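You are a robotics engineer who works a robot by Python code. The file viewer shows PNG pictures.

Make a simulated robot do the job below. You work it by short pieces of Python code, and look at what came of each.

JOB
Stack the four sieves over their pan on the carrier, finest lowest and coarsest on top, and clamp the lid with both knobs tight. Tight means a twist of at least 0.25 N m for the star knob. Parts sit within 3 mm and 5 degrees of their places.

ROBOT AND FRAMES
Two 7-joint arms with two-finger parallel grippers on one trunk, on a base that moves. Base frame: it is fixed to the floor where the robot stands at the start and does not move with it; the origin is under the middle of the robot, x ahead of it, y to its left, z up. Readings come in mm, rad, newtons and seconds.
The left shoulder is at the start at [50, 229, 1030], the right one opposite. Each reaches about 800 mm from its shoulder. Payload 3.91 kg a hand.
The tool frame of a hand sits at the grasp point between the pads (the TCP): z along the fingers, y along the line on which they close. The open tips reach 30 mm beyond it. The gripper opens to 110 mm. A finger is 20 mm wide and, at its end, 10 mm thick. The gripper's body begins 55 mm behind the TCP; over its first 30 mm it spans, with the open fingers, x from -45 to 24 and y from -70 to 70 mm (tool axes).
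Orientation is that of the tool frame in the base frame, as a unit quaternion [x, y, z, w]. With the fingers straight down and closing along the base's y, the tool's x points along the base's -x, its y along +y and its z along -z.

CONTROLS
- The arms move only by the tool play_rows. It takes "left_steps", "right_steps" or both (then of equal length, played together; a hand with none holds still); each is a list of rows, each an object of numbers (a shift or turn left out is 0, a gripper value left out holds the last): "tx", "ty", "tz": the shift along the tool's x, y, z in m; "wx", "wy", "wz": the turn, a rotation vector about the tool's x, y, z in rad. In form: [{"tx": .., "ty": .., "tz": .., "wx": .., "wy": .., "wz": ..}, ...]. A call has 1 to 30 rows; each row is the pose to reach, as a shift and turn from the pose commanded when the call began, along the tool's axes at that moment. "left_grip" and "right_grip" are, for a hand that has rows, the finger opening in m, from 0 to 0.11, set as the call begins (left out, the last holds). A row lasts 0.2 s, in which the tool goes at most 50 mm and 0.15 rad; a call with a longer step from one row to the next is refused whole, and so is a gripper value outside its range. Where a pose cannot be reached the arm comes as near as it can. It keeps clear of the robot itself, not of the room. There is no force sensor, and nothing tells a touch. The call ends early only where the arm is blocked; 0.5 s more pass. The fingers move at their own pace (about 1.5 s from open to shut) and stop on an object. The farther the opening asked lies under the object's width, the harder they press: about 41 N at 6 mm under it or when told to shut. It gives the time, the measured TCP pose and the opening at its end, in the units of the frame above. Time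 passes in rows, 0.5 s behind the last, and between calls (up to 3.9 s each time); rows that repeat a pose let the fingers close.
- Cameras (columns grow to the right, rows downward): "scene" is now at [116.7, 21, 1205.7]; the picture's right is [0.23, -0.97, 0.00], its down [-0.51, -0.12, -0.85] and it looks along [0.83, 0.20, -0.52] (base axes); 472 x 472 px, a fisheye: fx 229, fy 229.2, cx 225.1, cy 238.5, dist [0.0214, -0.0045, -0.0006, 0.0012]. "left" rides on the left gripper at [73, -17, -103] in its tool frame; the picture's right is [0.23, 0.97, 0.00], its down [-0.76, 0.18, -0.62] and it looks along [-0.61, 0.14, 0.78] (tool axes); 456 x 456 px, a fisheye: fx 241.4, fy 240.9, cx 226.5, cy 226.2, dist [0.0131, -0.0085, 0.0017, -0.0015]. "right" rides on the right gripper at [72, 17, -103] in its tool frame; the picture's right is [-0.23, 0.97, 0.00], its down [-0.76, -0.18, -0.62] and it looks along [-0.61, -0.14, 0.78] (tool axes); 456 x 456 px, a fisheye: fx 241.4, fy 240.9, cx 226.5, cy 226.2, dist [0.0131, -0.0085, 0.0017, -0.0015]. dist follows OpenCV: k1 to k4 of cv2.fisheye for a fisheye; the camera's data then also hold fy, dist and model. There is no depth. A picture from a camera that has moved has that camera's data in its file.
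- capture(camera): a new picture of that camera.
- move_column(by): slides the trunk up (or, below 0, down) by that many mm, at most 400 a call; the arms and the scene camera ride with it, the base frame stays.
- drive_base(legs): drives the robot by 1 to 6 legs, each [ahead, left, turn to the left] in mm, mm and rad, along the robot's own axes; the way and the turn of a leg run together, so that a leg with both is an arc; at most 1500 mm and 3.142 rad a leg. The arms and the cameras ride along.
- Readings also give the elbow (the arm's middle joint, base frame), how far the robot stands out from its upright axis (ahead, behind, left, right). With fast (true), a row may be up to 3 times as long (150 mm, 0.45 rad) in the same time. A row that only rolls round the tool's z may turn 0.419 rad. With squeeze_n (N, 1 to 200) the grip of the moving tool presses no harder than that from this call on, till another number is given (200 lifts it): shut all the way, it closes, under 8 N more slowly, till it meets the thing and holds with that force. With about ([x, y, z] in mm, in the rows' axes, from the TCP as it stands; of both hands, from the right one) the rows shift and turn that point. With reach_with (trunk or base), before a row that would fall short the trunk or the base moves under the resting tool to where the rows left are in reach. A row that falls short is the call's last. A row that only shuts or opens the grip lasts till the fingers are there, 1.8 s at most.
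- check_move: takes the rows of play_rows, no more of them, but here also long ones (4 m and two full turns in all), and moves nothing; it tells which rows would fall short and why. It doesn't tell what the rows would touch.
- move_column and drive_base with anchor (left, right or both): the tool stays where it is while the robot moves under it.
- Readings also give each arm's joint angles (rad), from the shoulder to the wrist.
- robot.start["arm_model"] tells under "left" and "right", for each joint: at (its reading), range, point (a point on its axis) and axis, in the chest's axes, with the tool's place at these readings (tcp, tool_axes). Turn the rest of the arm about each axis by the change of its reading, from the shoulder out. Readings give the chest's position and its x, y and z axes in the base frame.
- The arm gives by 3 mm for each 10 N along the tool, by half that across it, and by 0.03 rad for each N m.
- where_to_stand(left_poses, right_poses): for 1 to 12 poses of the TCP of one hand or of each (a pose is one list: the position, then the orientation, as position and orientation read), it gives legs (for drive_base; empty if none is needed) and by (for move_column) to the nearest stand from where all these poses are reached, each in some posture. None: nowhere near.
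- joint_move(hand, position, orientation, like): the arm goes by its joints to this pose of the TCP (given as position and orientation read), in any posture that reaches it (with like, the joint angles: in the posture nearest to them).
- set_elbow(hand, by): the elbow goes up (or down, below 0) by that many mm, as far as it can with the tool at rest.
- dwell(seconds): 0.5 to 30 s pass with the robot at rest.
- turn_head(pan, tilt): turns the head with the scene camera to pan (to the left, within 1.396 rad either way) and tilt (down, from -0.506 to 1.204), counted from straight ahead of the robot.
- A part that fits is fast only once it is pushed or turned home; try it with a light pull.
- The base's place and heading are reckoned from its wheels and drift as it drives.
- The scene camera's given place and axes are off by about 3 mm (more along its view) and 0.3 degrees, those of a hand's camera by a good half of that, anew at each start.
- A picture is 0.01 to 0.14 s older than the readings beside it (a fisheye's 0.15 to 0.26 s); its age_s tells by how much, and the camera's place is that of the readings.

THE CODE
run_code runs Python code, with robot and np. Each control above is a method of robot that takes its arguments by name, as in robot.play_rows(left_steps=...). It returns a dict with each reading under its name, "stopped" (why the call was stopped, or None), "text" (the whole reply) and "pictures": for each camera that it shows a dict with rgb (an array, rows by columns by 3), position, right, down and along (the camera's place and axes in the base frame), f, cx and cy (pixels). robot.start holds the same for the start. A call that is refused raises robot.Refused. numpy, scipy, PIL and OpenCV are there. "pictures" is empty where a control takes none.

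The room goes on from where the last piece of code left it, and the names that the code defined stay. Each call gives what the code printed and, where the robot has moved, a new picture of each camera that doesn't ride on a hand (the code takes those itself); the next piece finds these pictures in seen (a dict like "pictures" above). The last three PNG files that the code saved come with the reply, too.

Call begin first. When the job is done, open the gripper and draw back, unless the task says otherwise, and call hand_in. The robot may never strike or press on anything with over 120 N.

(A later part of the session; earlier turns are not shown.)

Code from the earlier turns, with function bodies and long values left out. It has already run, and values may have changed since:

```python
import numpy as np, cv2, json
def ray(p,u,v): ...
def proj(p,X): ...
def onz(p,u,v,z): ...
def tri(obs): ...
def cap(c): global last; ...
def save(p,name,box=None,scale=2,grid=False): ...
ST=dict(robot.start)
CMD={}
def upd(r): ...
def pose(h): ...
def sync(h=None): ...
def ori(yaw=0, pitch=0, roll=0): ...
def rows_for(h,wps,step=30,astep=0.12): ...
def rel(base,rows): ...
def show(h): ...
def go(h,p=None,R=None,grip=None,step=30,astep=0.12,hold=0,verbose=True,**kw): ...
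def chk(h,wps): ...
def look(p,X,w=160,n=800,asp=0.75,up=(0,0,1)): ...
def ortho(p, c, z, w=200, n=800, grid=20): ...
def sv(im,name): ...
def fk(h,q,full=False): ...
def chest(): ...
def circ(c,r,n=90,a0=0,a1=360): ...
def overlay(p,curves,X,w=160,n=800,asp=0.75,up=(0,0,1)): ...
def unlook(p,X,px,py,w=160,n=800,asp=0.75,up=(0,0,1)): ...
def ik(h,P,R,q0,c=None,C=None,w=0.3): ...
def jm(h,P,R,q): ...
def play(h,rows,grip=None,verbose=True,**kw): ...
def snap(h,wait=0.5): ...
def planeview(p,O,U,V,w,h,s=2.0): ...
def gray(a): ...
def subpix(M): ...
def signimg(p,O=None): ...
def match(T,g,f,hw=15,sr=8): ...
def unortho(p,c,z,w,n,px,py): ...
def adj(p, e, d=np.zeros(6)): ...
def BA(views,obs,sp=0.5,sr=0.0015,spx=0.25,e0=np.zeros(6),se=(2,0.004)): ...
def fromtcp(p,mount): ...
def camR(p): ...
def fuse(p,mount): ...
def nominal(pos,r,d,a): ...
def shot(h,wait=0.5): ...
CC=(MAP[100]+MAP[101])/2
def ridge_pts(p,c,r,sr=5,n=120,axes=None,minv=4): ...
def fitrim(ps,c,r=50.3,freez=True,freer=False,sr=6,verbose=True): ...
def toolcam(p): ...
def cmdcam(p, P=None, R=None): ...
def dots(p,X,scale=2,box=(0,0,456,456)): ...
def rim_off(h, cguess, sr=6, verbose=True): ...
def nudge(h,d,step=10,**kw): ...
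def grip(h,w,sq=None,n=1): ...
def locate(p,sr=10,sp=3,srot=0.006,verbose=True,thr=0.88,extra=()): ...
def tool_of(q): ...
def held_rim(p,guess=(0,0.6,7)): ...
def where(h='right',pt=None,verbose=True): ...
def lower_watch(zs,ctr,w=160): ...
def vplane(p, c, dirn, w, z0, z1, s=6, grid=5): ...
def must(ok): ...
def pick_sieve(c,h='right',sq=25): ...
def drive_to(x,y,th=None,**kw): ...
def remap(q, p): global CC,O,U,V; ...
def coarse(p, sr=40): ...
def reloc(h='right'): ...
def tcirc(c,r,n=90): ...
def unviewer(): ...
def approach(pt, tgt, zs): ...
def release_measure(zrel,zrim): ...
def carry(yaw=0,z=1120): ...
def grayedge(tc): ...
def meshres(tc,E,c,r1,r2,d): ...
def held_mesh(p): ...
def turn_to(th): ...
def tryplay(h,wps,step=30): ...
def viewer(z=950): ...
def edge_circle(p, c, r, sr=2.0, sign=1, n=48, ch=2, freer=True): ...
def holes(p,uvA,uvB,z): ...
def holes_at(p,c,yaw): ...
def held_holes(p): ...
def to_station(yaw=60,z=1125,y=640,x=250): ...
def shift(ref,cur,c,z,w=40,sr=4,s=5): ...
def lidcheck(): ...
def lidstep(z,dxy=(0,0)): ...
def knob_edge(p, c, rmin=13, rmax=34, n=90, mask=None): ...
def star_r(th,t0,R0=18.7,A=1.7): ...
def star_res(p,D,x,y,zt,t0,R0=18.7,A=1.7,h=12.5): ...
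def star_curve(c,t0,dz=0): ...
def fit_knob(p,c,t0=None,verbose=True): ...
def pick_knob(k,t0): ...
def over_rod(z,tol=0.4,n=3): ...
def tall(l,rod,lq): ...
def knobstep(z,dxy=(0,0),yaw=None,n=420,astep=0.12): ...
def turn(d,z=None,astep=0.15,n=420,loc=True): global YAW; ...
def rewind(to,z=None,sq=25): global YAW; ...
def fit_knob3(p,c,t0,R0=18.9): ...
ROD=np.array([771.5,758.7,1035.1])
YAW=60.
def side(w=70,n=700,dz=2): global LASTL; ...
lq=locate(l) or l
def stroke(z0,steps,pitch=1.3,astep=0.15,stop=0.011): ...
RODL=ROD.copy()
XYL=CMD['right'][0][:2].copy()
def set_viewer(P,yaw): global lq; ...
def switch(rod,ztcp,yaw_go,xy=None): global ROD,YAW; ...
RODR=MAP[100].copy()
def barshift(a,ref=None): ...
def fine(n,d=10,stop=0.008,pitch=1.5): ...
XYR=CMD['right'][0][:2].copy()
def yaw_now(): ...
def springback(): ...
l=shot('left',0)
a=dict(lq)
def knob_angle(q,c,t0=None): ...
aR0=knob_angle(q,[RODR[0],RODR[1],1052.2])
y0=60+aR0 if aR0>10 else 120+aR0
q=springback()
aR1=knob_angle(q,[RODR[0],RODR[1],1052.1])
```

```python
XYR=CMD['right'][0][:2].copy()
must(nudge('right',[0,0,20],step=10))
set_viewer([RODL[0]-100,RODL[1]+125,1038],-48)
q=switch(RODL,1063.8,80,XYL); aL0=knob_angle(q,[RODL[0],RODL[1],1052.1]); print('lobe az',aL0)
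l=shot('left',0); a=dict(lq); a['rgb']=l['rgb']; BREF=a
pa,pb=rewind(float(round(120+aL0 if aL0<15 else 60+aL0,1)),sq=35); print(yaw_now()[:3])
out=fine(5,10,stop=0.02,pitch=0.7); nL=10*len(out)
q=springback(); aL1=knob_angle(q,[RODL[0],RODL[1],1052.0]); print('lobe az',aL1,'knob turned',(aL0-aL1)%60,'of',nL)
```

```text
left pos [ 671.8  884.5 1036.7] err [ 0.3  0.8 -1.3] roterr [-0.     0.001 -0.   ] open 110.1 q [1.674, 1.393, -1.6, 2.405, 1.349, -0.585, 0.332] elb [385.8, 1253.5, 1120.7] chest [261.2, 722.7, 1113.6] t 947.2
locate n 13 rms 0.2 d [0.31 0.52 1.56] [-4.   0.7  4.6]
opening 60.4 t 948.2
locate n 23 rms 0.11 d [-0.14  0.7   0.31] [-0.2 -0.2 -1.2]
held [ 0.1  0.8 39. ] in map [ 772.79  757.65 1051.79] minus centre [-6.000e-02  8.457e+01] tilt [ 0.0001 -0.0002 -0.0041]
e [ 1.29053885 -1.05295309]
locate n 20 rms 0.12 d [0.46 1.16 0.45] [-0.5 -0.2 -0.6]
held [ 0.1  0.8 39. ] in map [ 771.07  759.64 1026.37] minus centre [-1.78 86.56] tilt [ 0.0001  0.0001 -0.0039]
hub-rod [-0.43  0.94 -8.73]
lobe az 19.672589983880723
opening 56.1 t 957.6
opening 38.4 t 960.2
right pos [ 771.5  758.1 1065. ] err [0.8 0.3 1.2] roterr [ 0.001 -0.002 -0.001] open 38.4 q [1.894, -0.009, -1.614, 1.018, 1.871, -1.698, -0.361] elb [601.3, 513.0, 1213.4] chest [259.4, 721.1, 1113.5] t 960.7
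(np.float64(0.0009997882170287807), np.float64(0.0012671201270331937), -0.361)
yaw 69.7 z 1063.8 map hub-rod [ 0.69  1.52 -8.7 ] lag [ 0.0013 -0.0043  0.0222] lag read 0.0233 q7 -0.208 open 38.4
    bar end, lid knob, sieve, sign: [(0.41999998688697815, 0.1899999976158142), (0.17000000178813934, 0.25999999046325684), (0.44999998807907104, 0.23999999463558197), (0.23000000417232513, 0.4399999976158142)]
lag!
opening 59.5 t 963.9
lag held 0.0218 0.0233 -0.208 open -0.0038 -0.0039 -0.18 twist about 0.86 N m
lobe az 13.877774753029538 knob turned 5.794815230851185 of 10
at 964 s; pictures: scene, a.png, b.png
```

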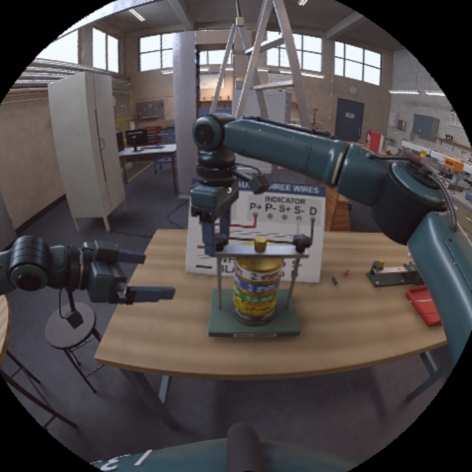

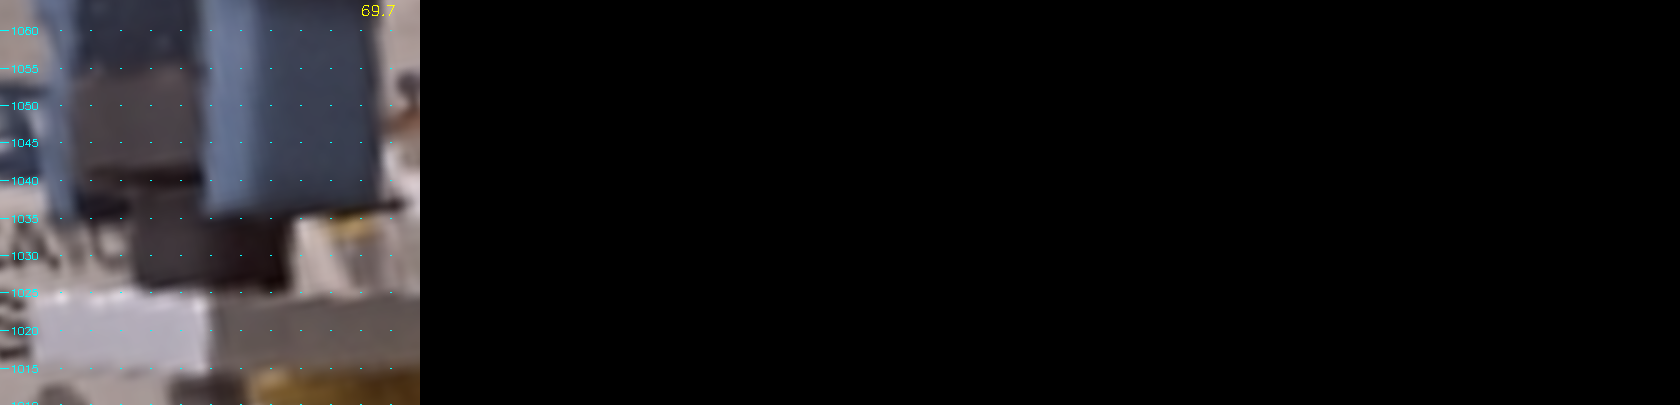

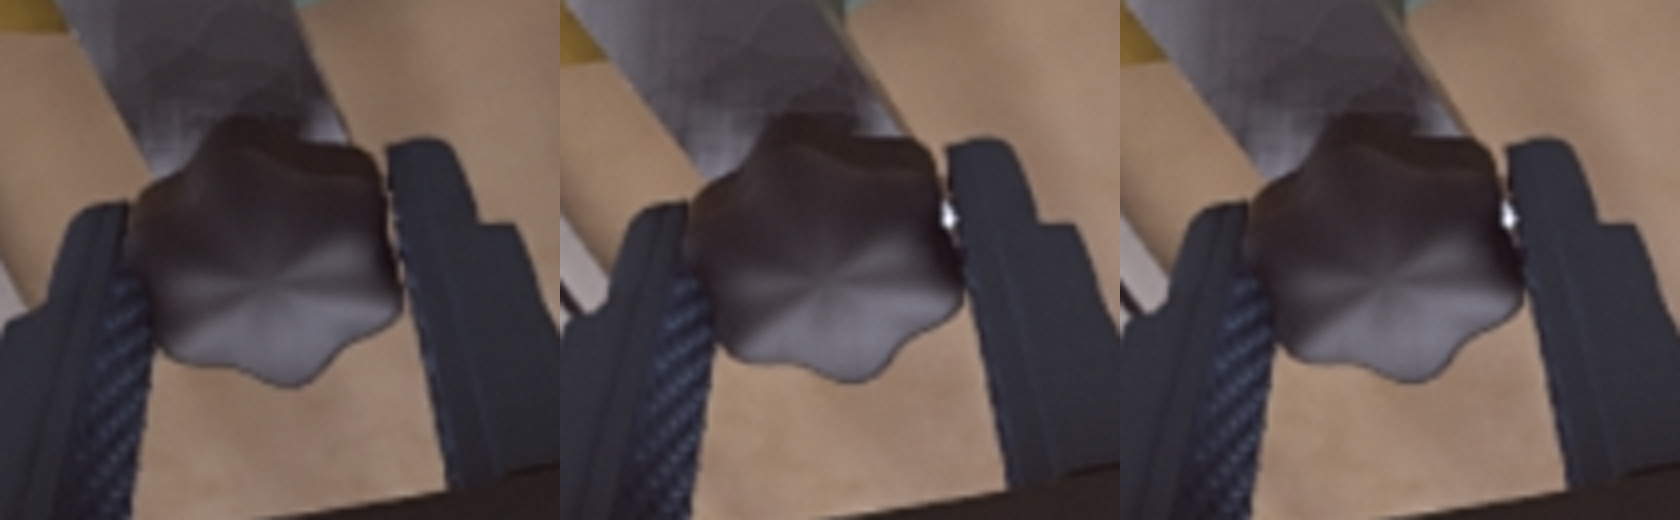

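```python
must(nudge('right',[0,0,20],step=10))
q=switch(RODR,1063.8,80,XYR); aR0=knob_angle(q,[RODR[0],RODR[1],1052.0]); print('lobe az',aR0,'was',aR1)
set_viewer([CC[0]-103,CC[1]+137,1037],-47)
l=shot('left',0); a=dict(lq); a['rgb']=l['rgb']; BREF=a
pa,pb=rewind(float(round(60+aR0,1)),sq=35); print(yaw_now()[:3])
out=fine(4,8,stop=0.017,pitch=0.7); nR=8*len(out)
q=springback(); aR1=knob_angle(q,[RODR[0],RODR[1],1052.0]); print('lobe az',aR1,'knob turned',(aR0-aR1)%60,'of',nR)
```

```text
opening 59.5 t 965.7
locate n 18 rms 0.2 d [ 0.2  -0.57  0.51] [-0.1 -0.7 -1.3]
held [ 0.1  0.8 39. ] in map [ 774.17  586.82 1051.42] minus centre [  1.32 -86.25] tilt [ 0.004  -0.0028 -0.0022]
e [ 0.34043652 -0.99955056]
locate n 17 rms 0.03 d [0.74 0.31 0.48] [0.4 0.9 0.1]
held [ 0.1  0.8 39. ] in map [ 773.48  588.32 1026.57] minus centre [  0.63 -84.75] tilt [ 0.0039 -0.0029 -0.0019]
hub-rod [-0.35  0.5  -8.62]
lobe az 45.20459810512994 was 44.58347139476656
left pos [ 668.6  811.4 1036.9] err [-1.3  1.3 -0.1] roterr [-0.001 -0.001  0.   ] open 110.1 q [1.642, 1.108, -1.567, 2.442, 0.948, -0.735, 0.833] elb [467.5, 1216.5, 1128.0] chest [259.7, 721.4, 1115.5] t 974.9
locate n 14 rms 0.18 d [ 1.59 -1.15  1.02] [-3.7 -0.9  5.6]
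opening 56.5 t 975.9
opening 38.6 t 979.0
right pos [ 774.1  587.1 1065.5] err [ 0.8 -0.4  1.7] roterr [ 0.003 -0.002 -0.   ] open 38.6 q [1.885, 0.482, -1.592, 1.381, 1.824, -1.74, -0.922] elb [578.3, 365.7, 1199.4] chest [260.1, 722.2, 1112.0] t 979.5
(np.float64(-0.0024231826704040707), np.float64(9.353618679947198e-05), -0.922)
yaw 97.2 z 1063.8 map hub-rod [ 0.4  -0.12 -7.94] lag [0.0032 0.0003 0.0144] lag read 0.0144 q7 -0.796 open 38.6
    bar end, lid knob, sieve, sign: [(0.1599999964237213, 0.12999999523162842), (0.23999999463558197, 0.09000000357627869), (0.23000000417232513, 0.18000000715255737), (0.1599999964237213, 0.23000000417232513)]
yaw 89.2 z 1063.8 map hub-rod [ 0.19 -0.08 -8.18] lag [ 0.0015 -0.0019  0.0165] lag read 0.0168 q7 -0.656 open 38.6
    bar end, lid knob, sieve, sign: [(0.3400000035762787, 0.25), (0.3700000047683716, 0.27000001072883606), (0.49000000953674316, 0.3100000023841858), (0.30000001192092896, 0.4000000059604645)]
yaw 81.2 z 1063.8 map hub-rod [ 0.1  -0.06 -8.31] lag [-0.0004 -0.0017  0.014 ] lag read 0.0135 q7 -0.515 open 38.6
    bar end, lid knob, sieve, sign: [(-0.019999999552965164, 0.09000000357627869), (-0.029999999329447746, 0.12999999523162842), (0.019999999552965164, 0.14000000059604645), (-0.03999999910593033, 0.2199999988079071)]
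yaw 73.2 z 1063.7 map hub-rod [ 0.69  1.99 -8.34] lag [ 0.0008 -0.0038  0.0118] lag read 0.0094 q7 -0.375 open 38.3
    bar end, lid knob, sieve, sign: [(0.5400000214576721, 0.3199999928474426), (0.5799999833106995, 0.2800000011920929), (0.6600000262260437, 0.33000001311302185), (0.5299999713897705, 0.38999998569488525)]
opening 60.3 t 987.0
lag held 0.008 0.005 -0.372 open -0.0025 -0.0006 -0.363 twist about 0.35 N m
lobe az 20.583714481151738 knob turned 24.6208836239782 of 32
at 988 s; pictures: scene, a.png, b.png
```

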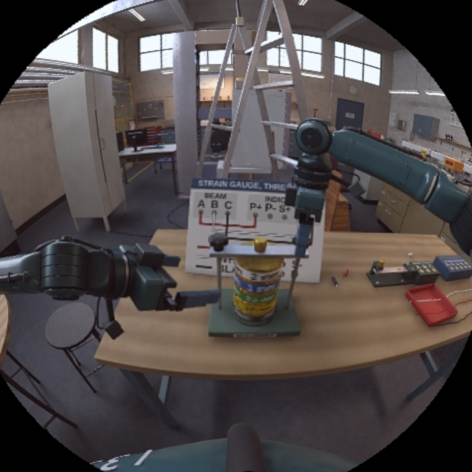

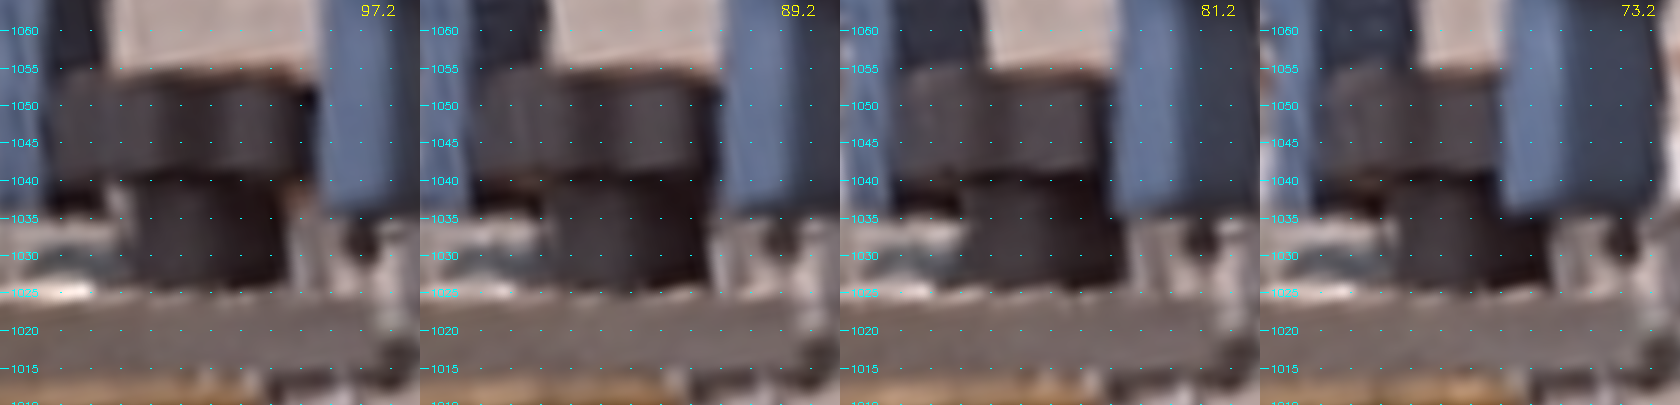

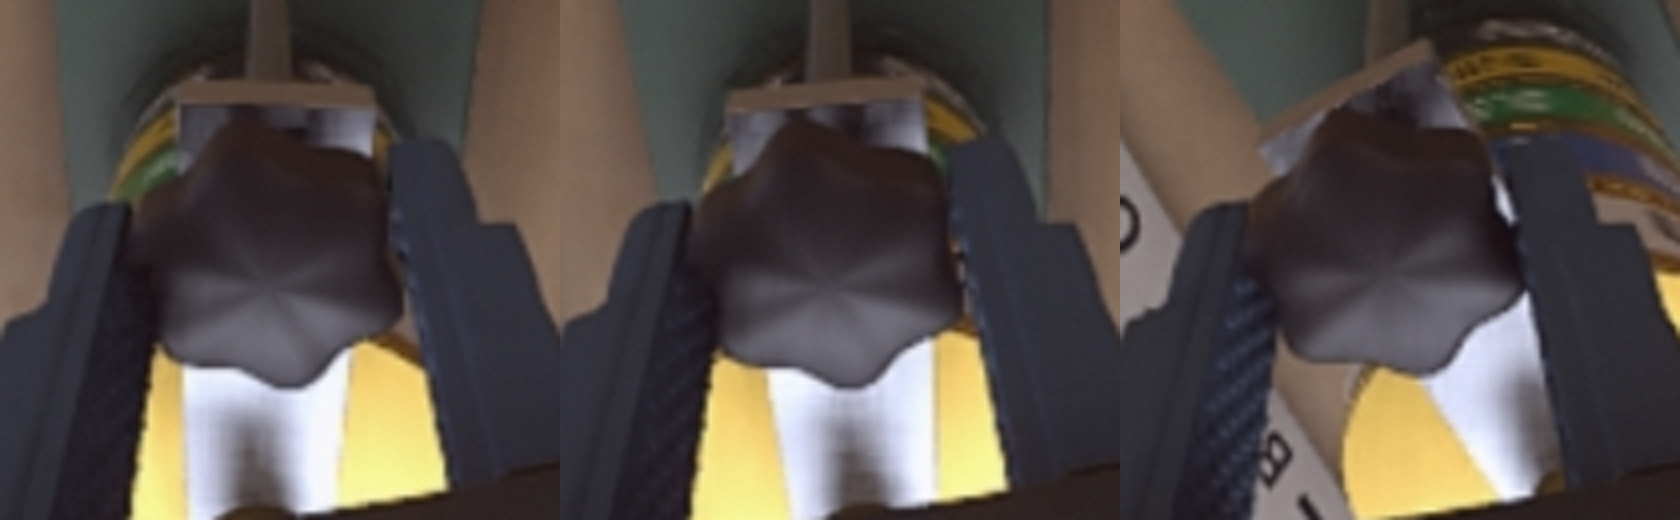

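```python
must(nudge('right',[0,0,55],step=12))
must(go('right',[CC[0]+5,CC[1],1125],ori(1),grip=110,verbose=False))
p=shot('right'); q=locate(p); 
for rod in(RODR,RODL): fit_knob(q,[rod[0],rod[1],1052.0])
upd(robot.dwell(seconds=20)); p=shot('right'); q=locate(p)
for rod in(RODR,RODL): fit_knob(q,[rod[0],rod[1],1052.0])
print('rods',RODR,RODL,'last lobe az',aR1,aL1); save(q,'a.png')
must(go('right',[680,480,1125],ori(40),verbose=False))
tryplay('right',[([640,520,1000],ori(48,45)),([660,555,975],ori(48,60))],15)
r1=shot('right'); r1=locate(r1) or r1
tryplay('left',[([CC[0]-103,CC[1]+137,975],ori(-47,60))],15); l1=shot('left'); l1=locate(l1) or l1
ims=[]
for v in(l1,r1):
    d=CC-v['position']; im=vplane(v,CC,[d[1],-d[0]],200,825,1070,4,10).copy()
    for x in(400-52*4,400+52*4): im[::6,x]=(255,0,255)
    ims.append(im)
sv(np.hstack(ims),'b.png')
```

```text
locate n 20 rms 0.13 d [ 0.86  1.46 -0.2 ] [-0.1 -1.3 -2.9]
knob [ 774.52  587.77 1052.  ] lobe az 20.3 R0 18.73 med 0.22
knob [ 772.61  759.09 1052.  ] lobe az 13.5 R0 18.79 med 0.16
locate n 19 rms 0.12 d [1.38 0.99 0.05] [ 0.5  0.1 -1.4]
knob [ 774.92  587.48 1052.  ] lobe az 20.4 R0 18.78 med 0.21
knob [ 772.9   758.99 1052.  ] lobe az 13.7 R0 18.81 med 0.15
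rods [ 773.82570768  587.82325014 1035.19066019] [ 771.5  758.7 1035.1] last lobe az 20.583714481151738 13.877774753029538
right pos [661.8 554.8 975.2] err [ 1.8 -0.2  0.2] roterr [-0.001  0.001  0.001] open 109.5 q [1.534, 1.403, -1.716, 2.417, 1.068, -0.443, 0.421] elb [382.1, 191.4, 1106.1] chest [260.0, 722.1, 1113.8] t 1017.7
locate n 12 rms 0.06 d [-0.35  0.71 -0.35] [-0.5  0.9 -2.6]
left pos [669.2 810.6 975.4] err [-0.7  0.5  0.4] roterr [-0.001  0.002 -0.001] open 110.1 q [1.435, 1.103, -1.609, 2.431, 0.656, -0.677, 0.911] elb [470.5, 1214.8, 1092.5] chest [259.9, 722.1, 1113.8] t 1019.6
locate n 13 rms 0.18 d [ 0.76 -0.03  0.31] [-3.5 -1.3  4.7]
at 1020 s; pictures: scene, a.png, b.png
```

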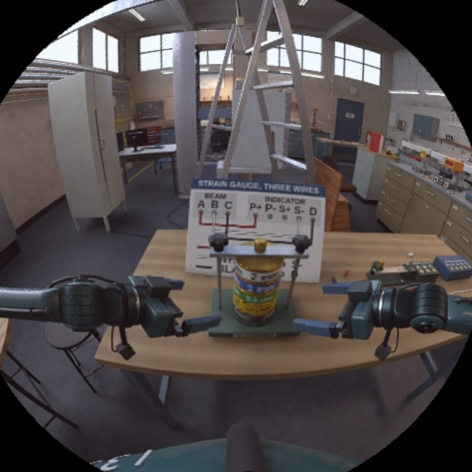

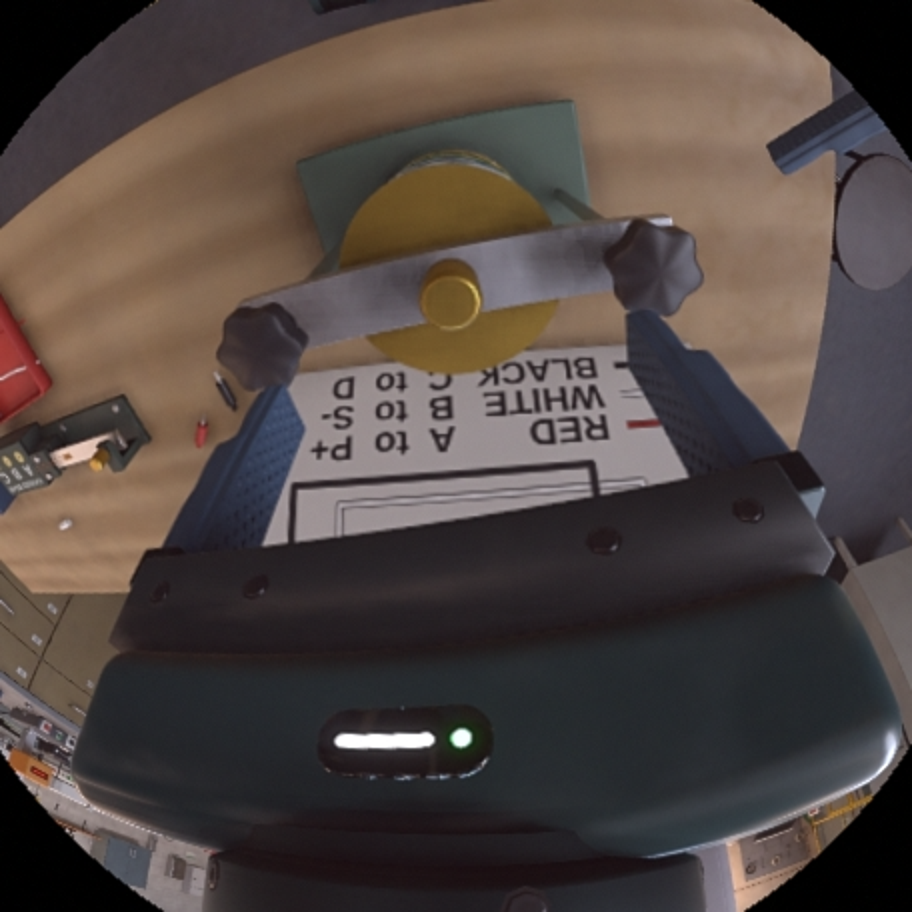

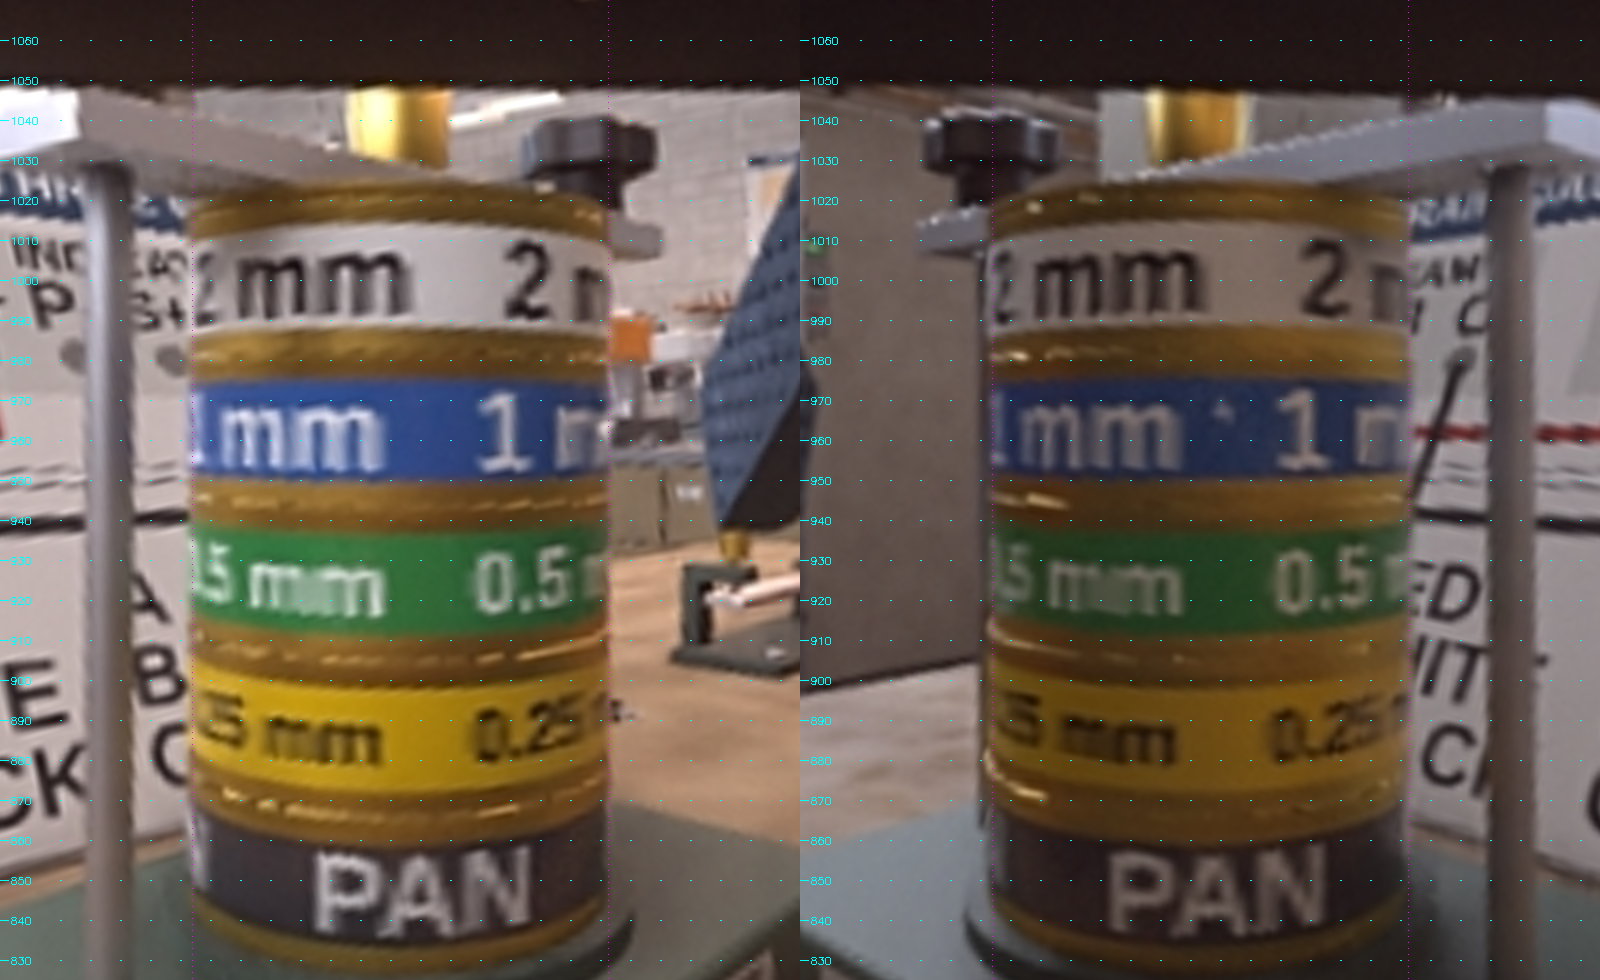

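```python
tryplay('right',[([650,520,1010],ori(45,35)),([650,480,1110],ori(20,0))],20)
tryplay('left',[([CC[0]-110,CC[1]+180,1020],ori(-40,25)),([CC[0]-135,CC[1]+290,1120],ori(0,0))],20)
drive_to(40,450)
upd(robot.turn_head(pan=0.0,tilt=0.6)); F=cap('scene'); save(F,'a.png',(60,120,420,340),4)
tryplay('left',[([470,690,800],ori(0,25))],30)
s_=shot('left'); sv(look(s_,[940,660,335],260,800),'b.png')
tryplay('left',[([430,690,1100],ori(0,0))],30)
print(ST['left_opening'],ST['right_opening'])
```

```text
right pos [ 649.3  481.3 1111.1] err [-0.7  1.3  1.1] roterr [-0.004 -0.003  0.005] open 109.5 q [2.121, 0.953, -1.627, 1.892, 2.007, -1.833, 0.641] elb [475.8, 248.7, 1216.2] chest [259.8, 722.1, 1113.4] t 1022.8
left pos [ 636.9  963.9 1121.8] err [-1.   0.8  1.8] roterr [ 0.004  0.002 -0.006] open 110.1 q [2.14, 0.979, -1.597, 1.922, 2.04, -1.869, 1.019] elb [472.8, 1195.0, 1215.5] chest [260.1, 722.4, 1112.2] t 1026.0
base [39.7, 439.0, 0.001] took 3.2 []
left pos [470.8 691.7 800.2] err [0.8 1.7 0.2] roterr [-0.001  0.005 -0.004] open 110.1 q [1.506, 1.075, -1.995, 2.126, 0.82, -1.035, 1.332] elb [254.0, 928.9, 1092.2] chest [38.4, 439.3, 1111.0] t 1032.8
left pos [ 428.4  690.9 1099.6] err [-1.6  0.9 -0.4] roterr [0.006 0.    0.004] open 110.1 q [2.086, 1.0, -1.607, 1.918, 1.979, -1.84, 0.972] elb [250.1, 916.7, 1201.9] chest [37.9, 440.6, 1112.2] t 1036.0
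110.1 109.5
at 1036 s; pictures: scene, a.png, b.png
```

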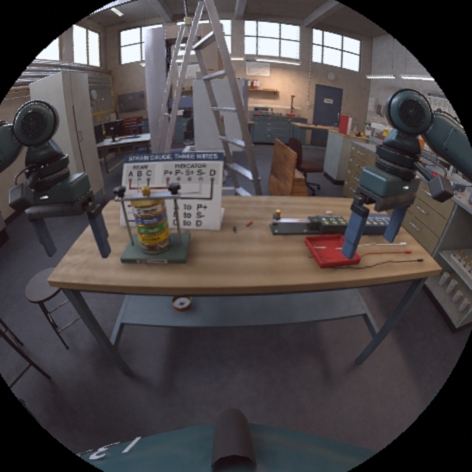

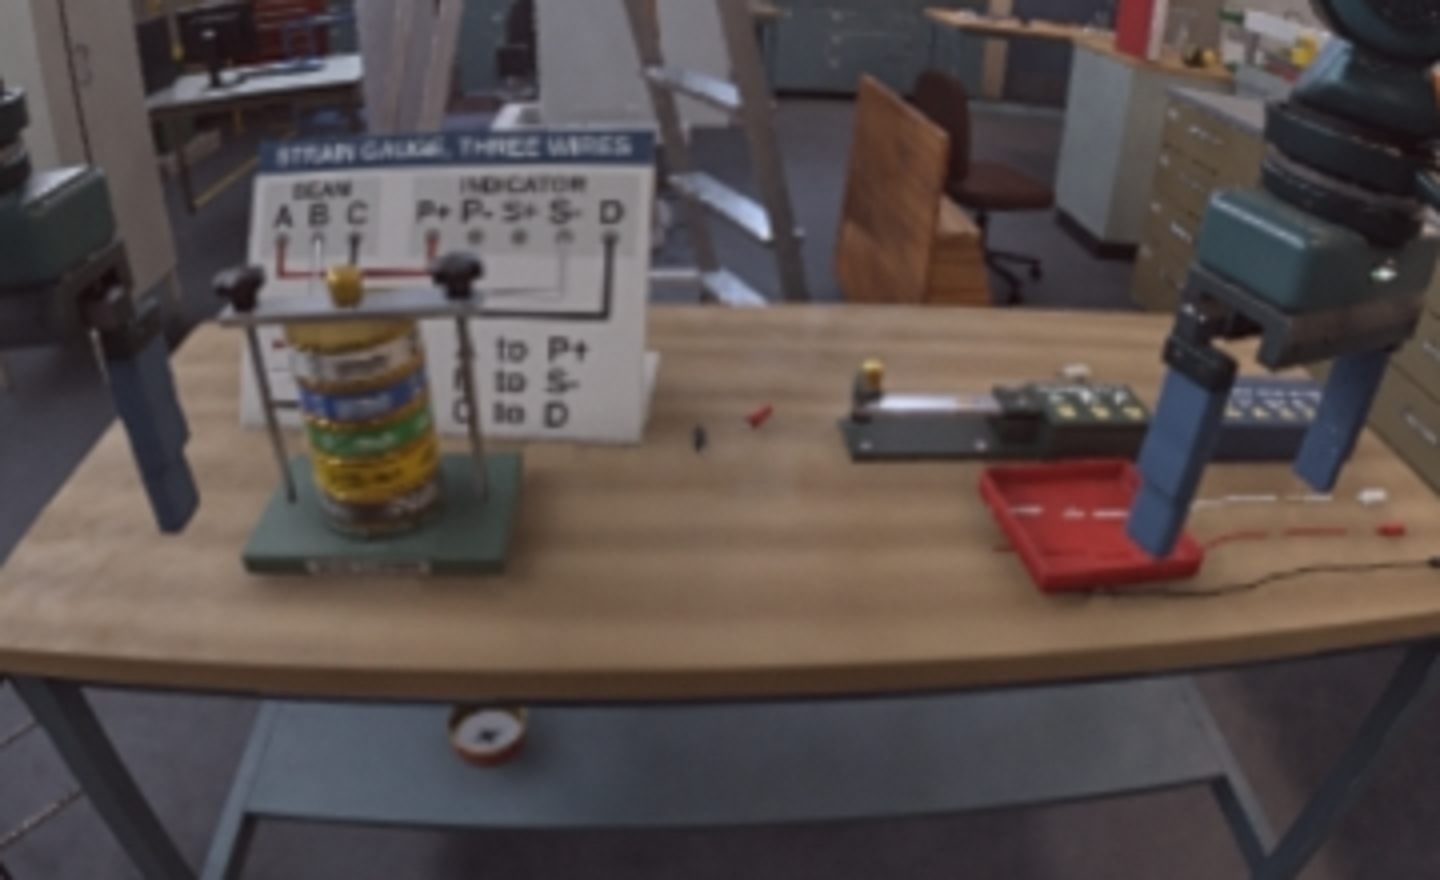

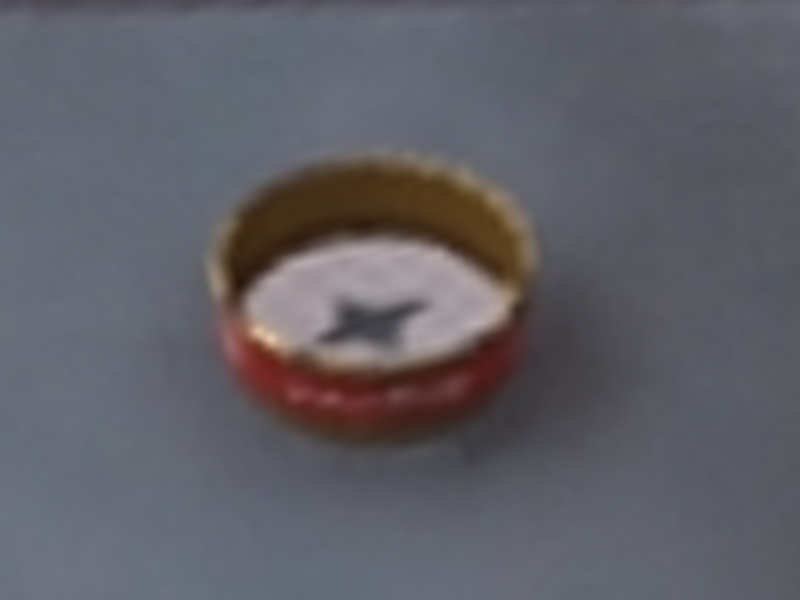

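Request:
hand_in()

```text
Handed in.
```

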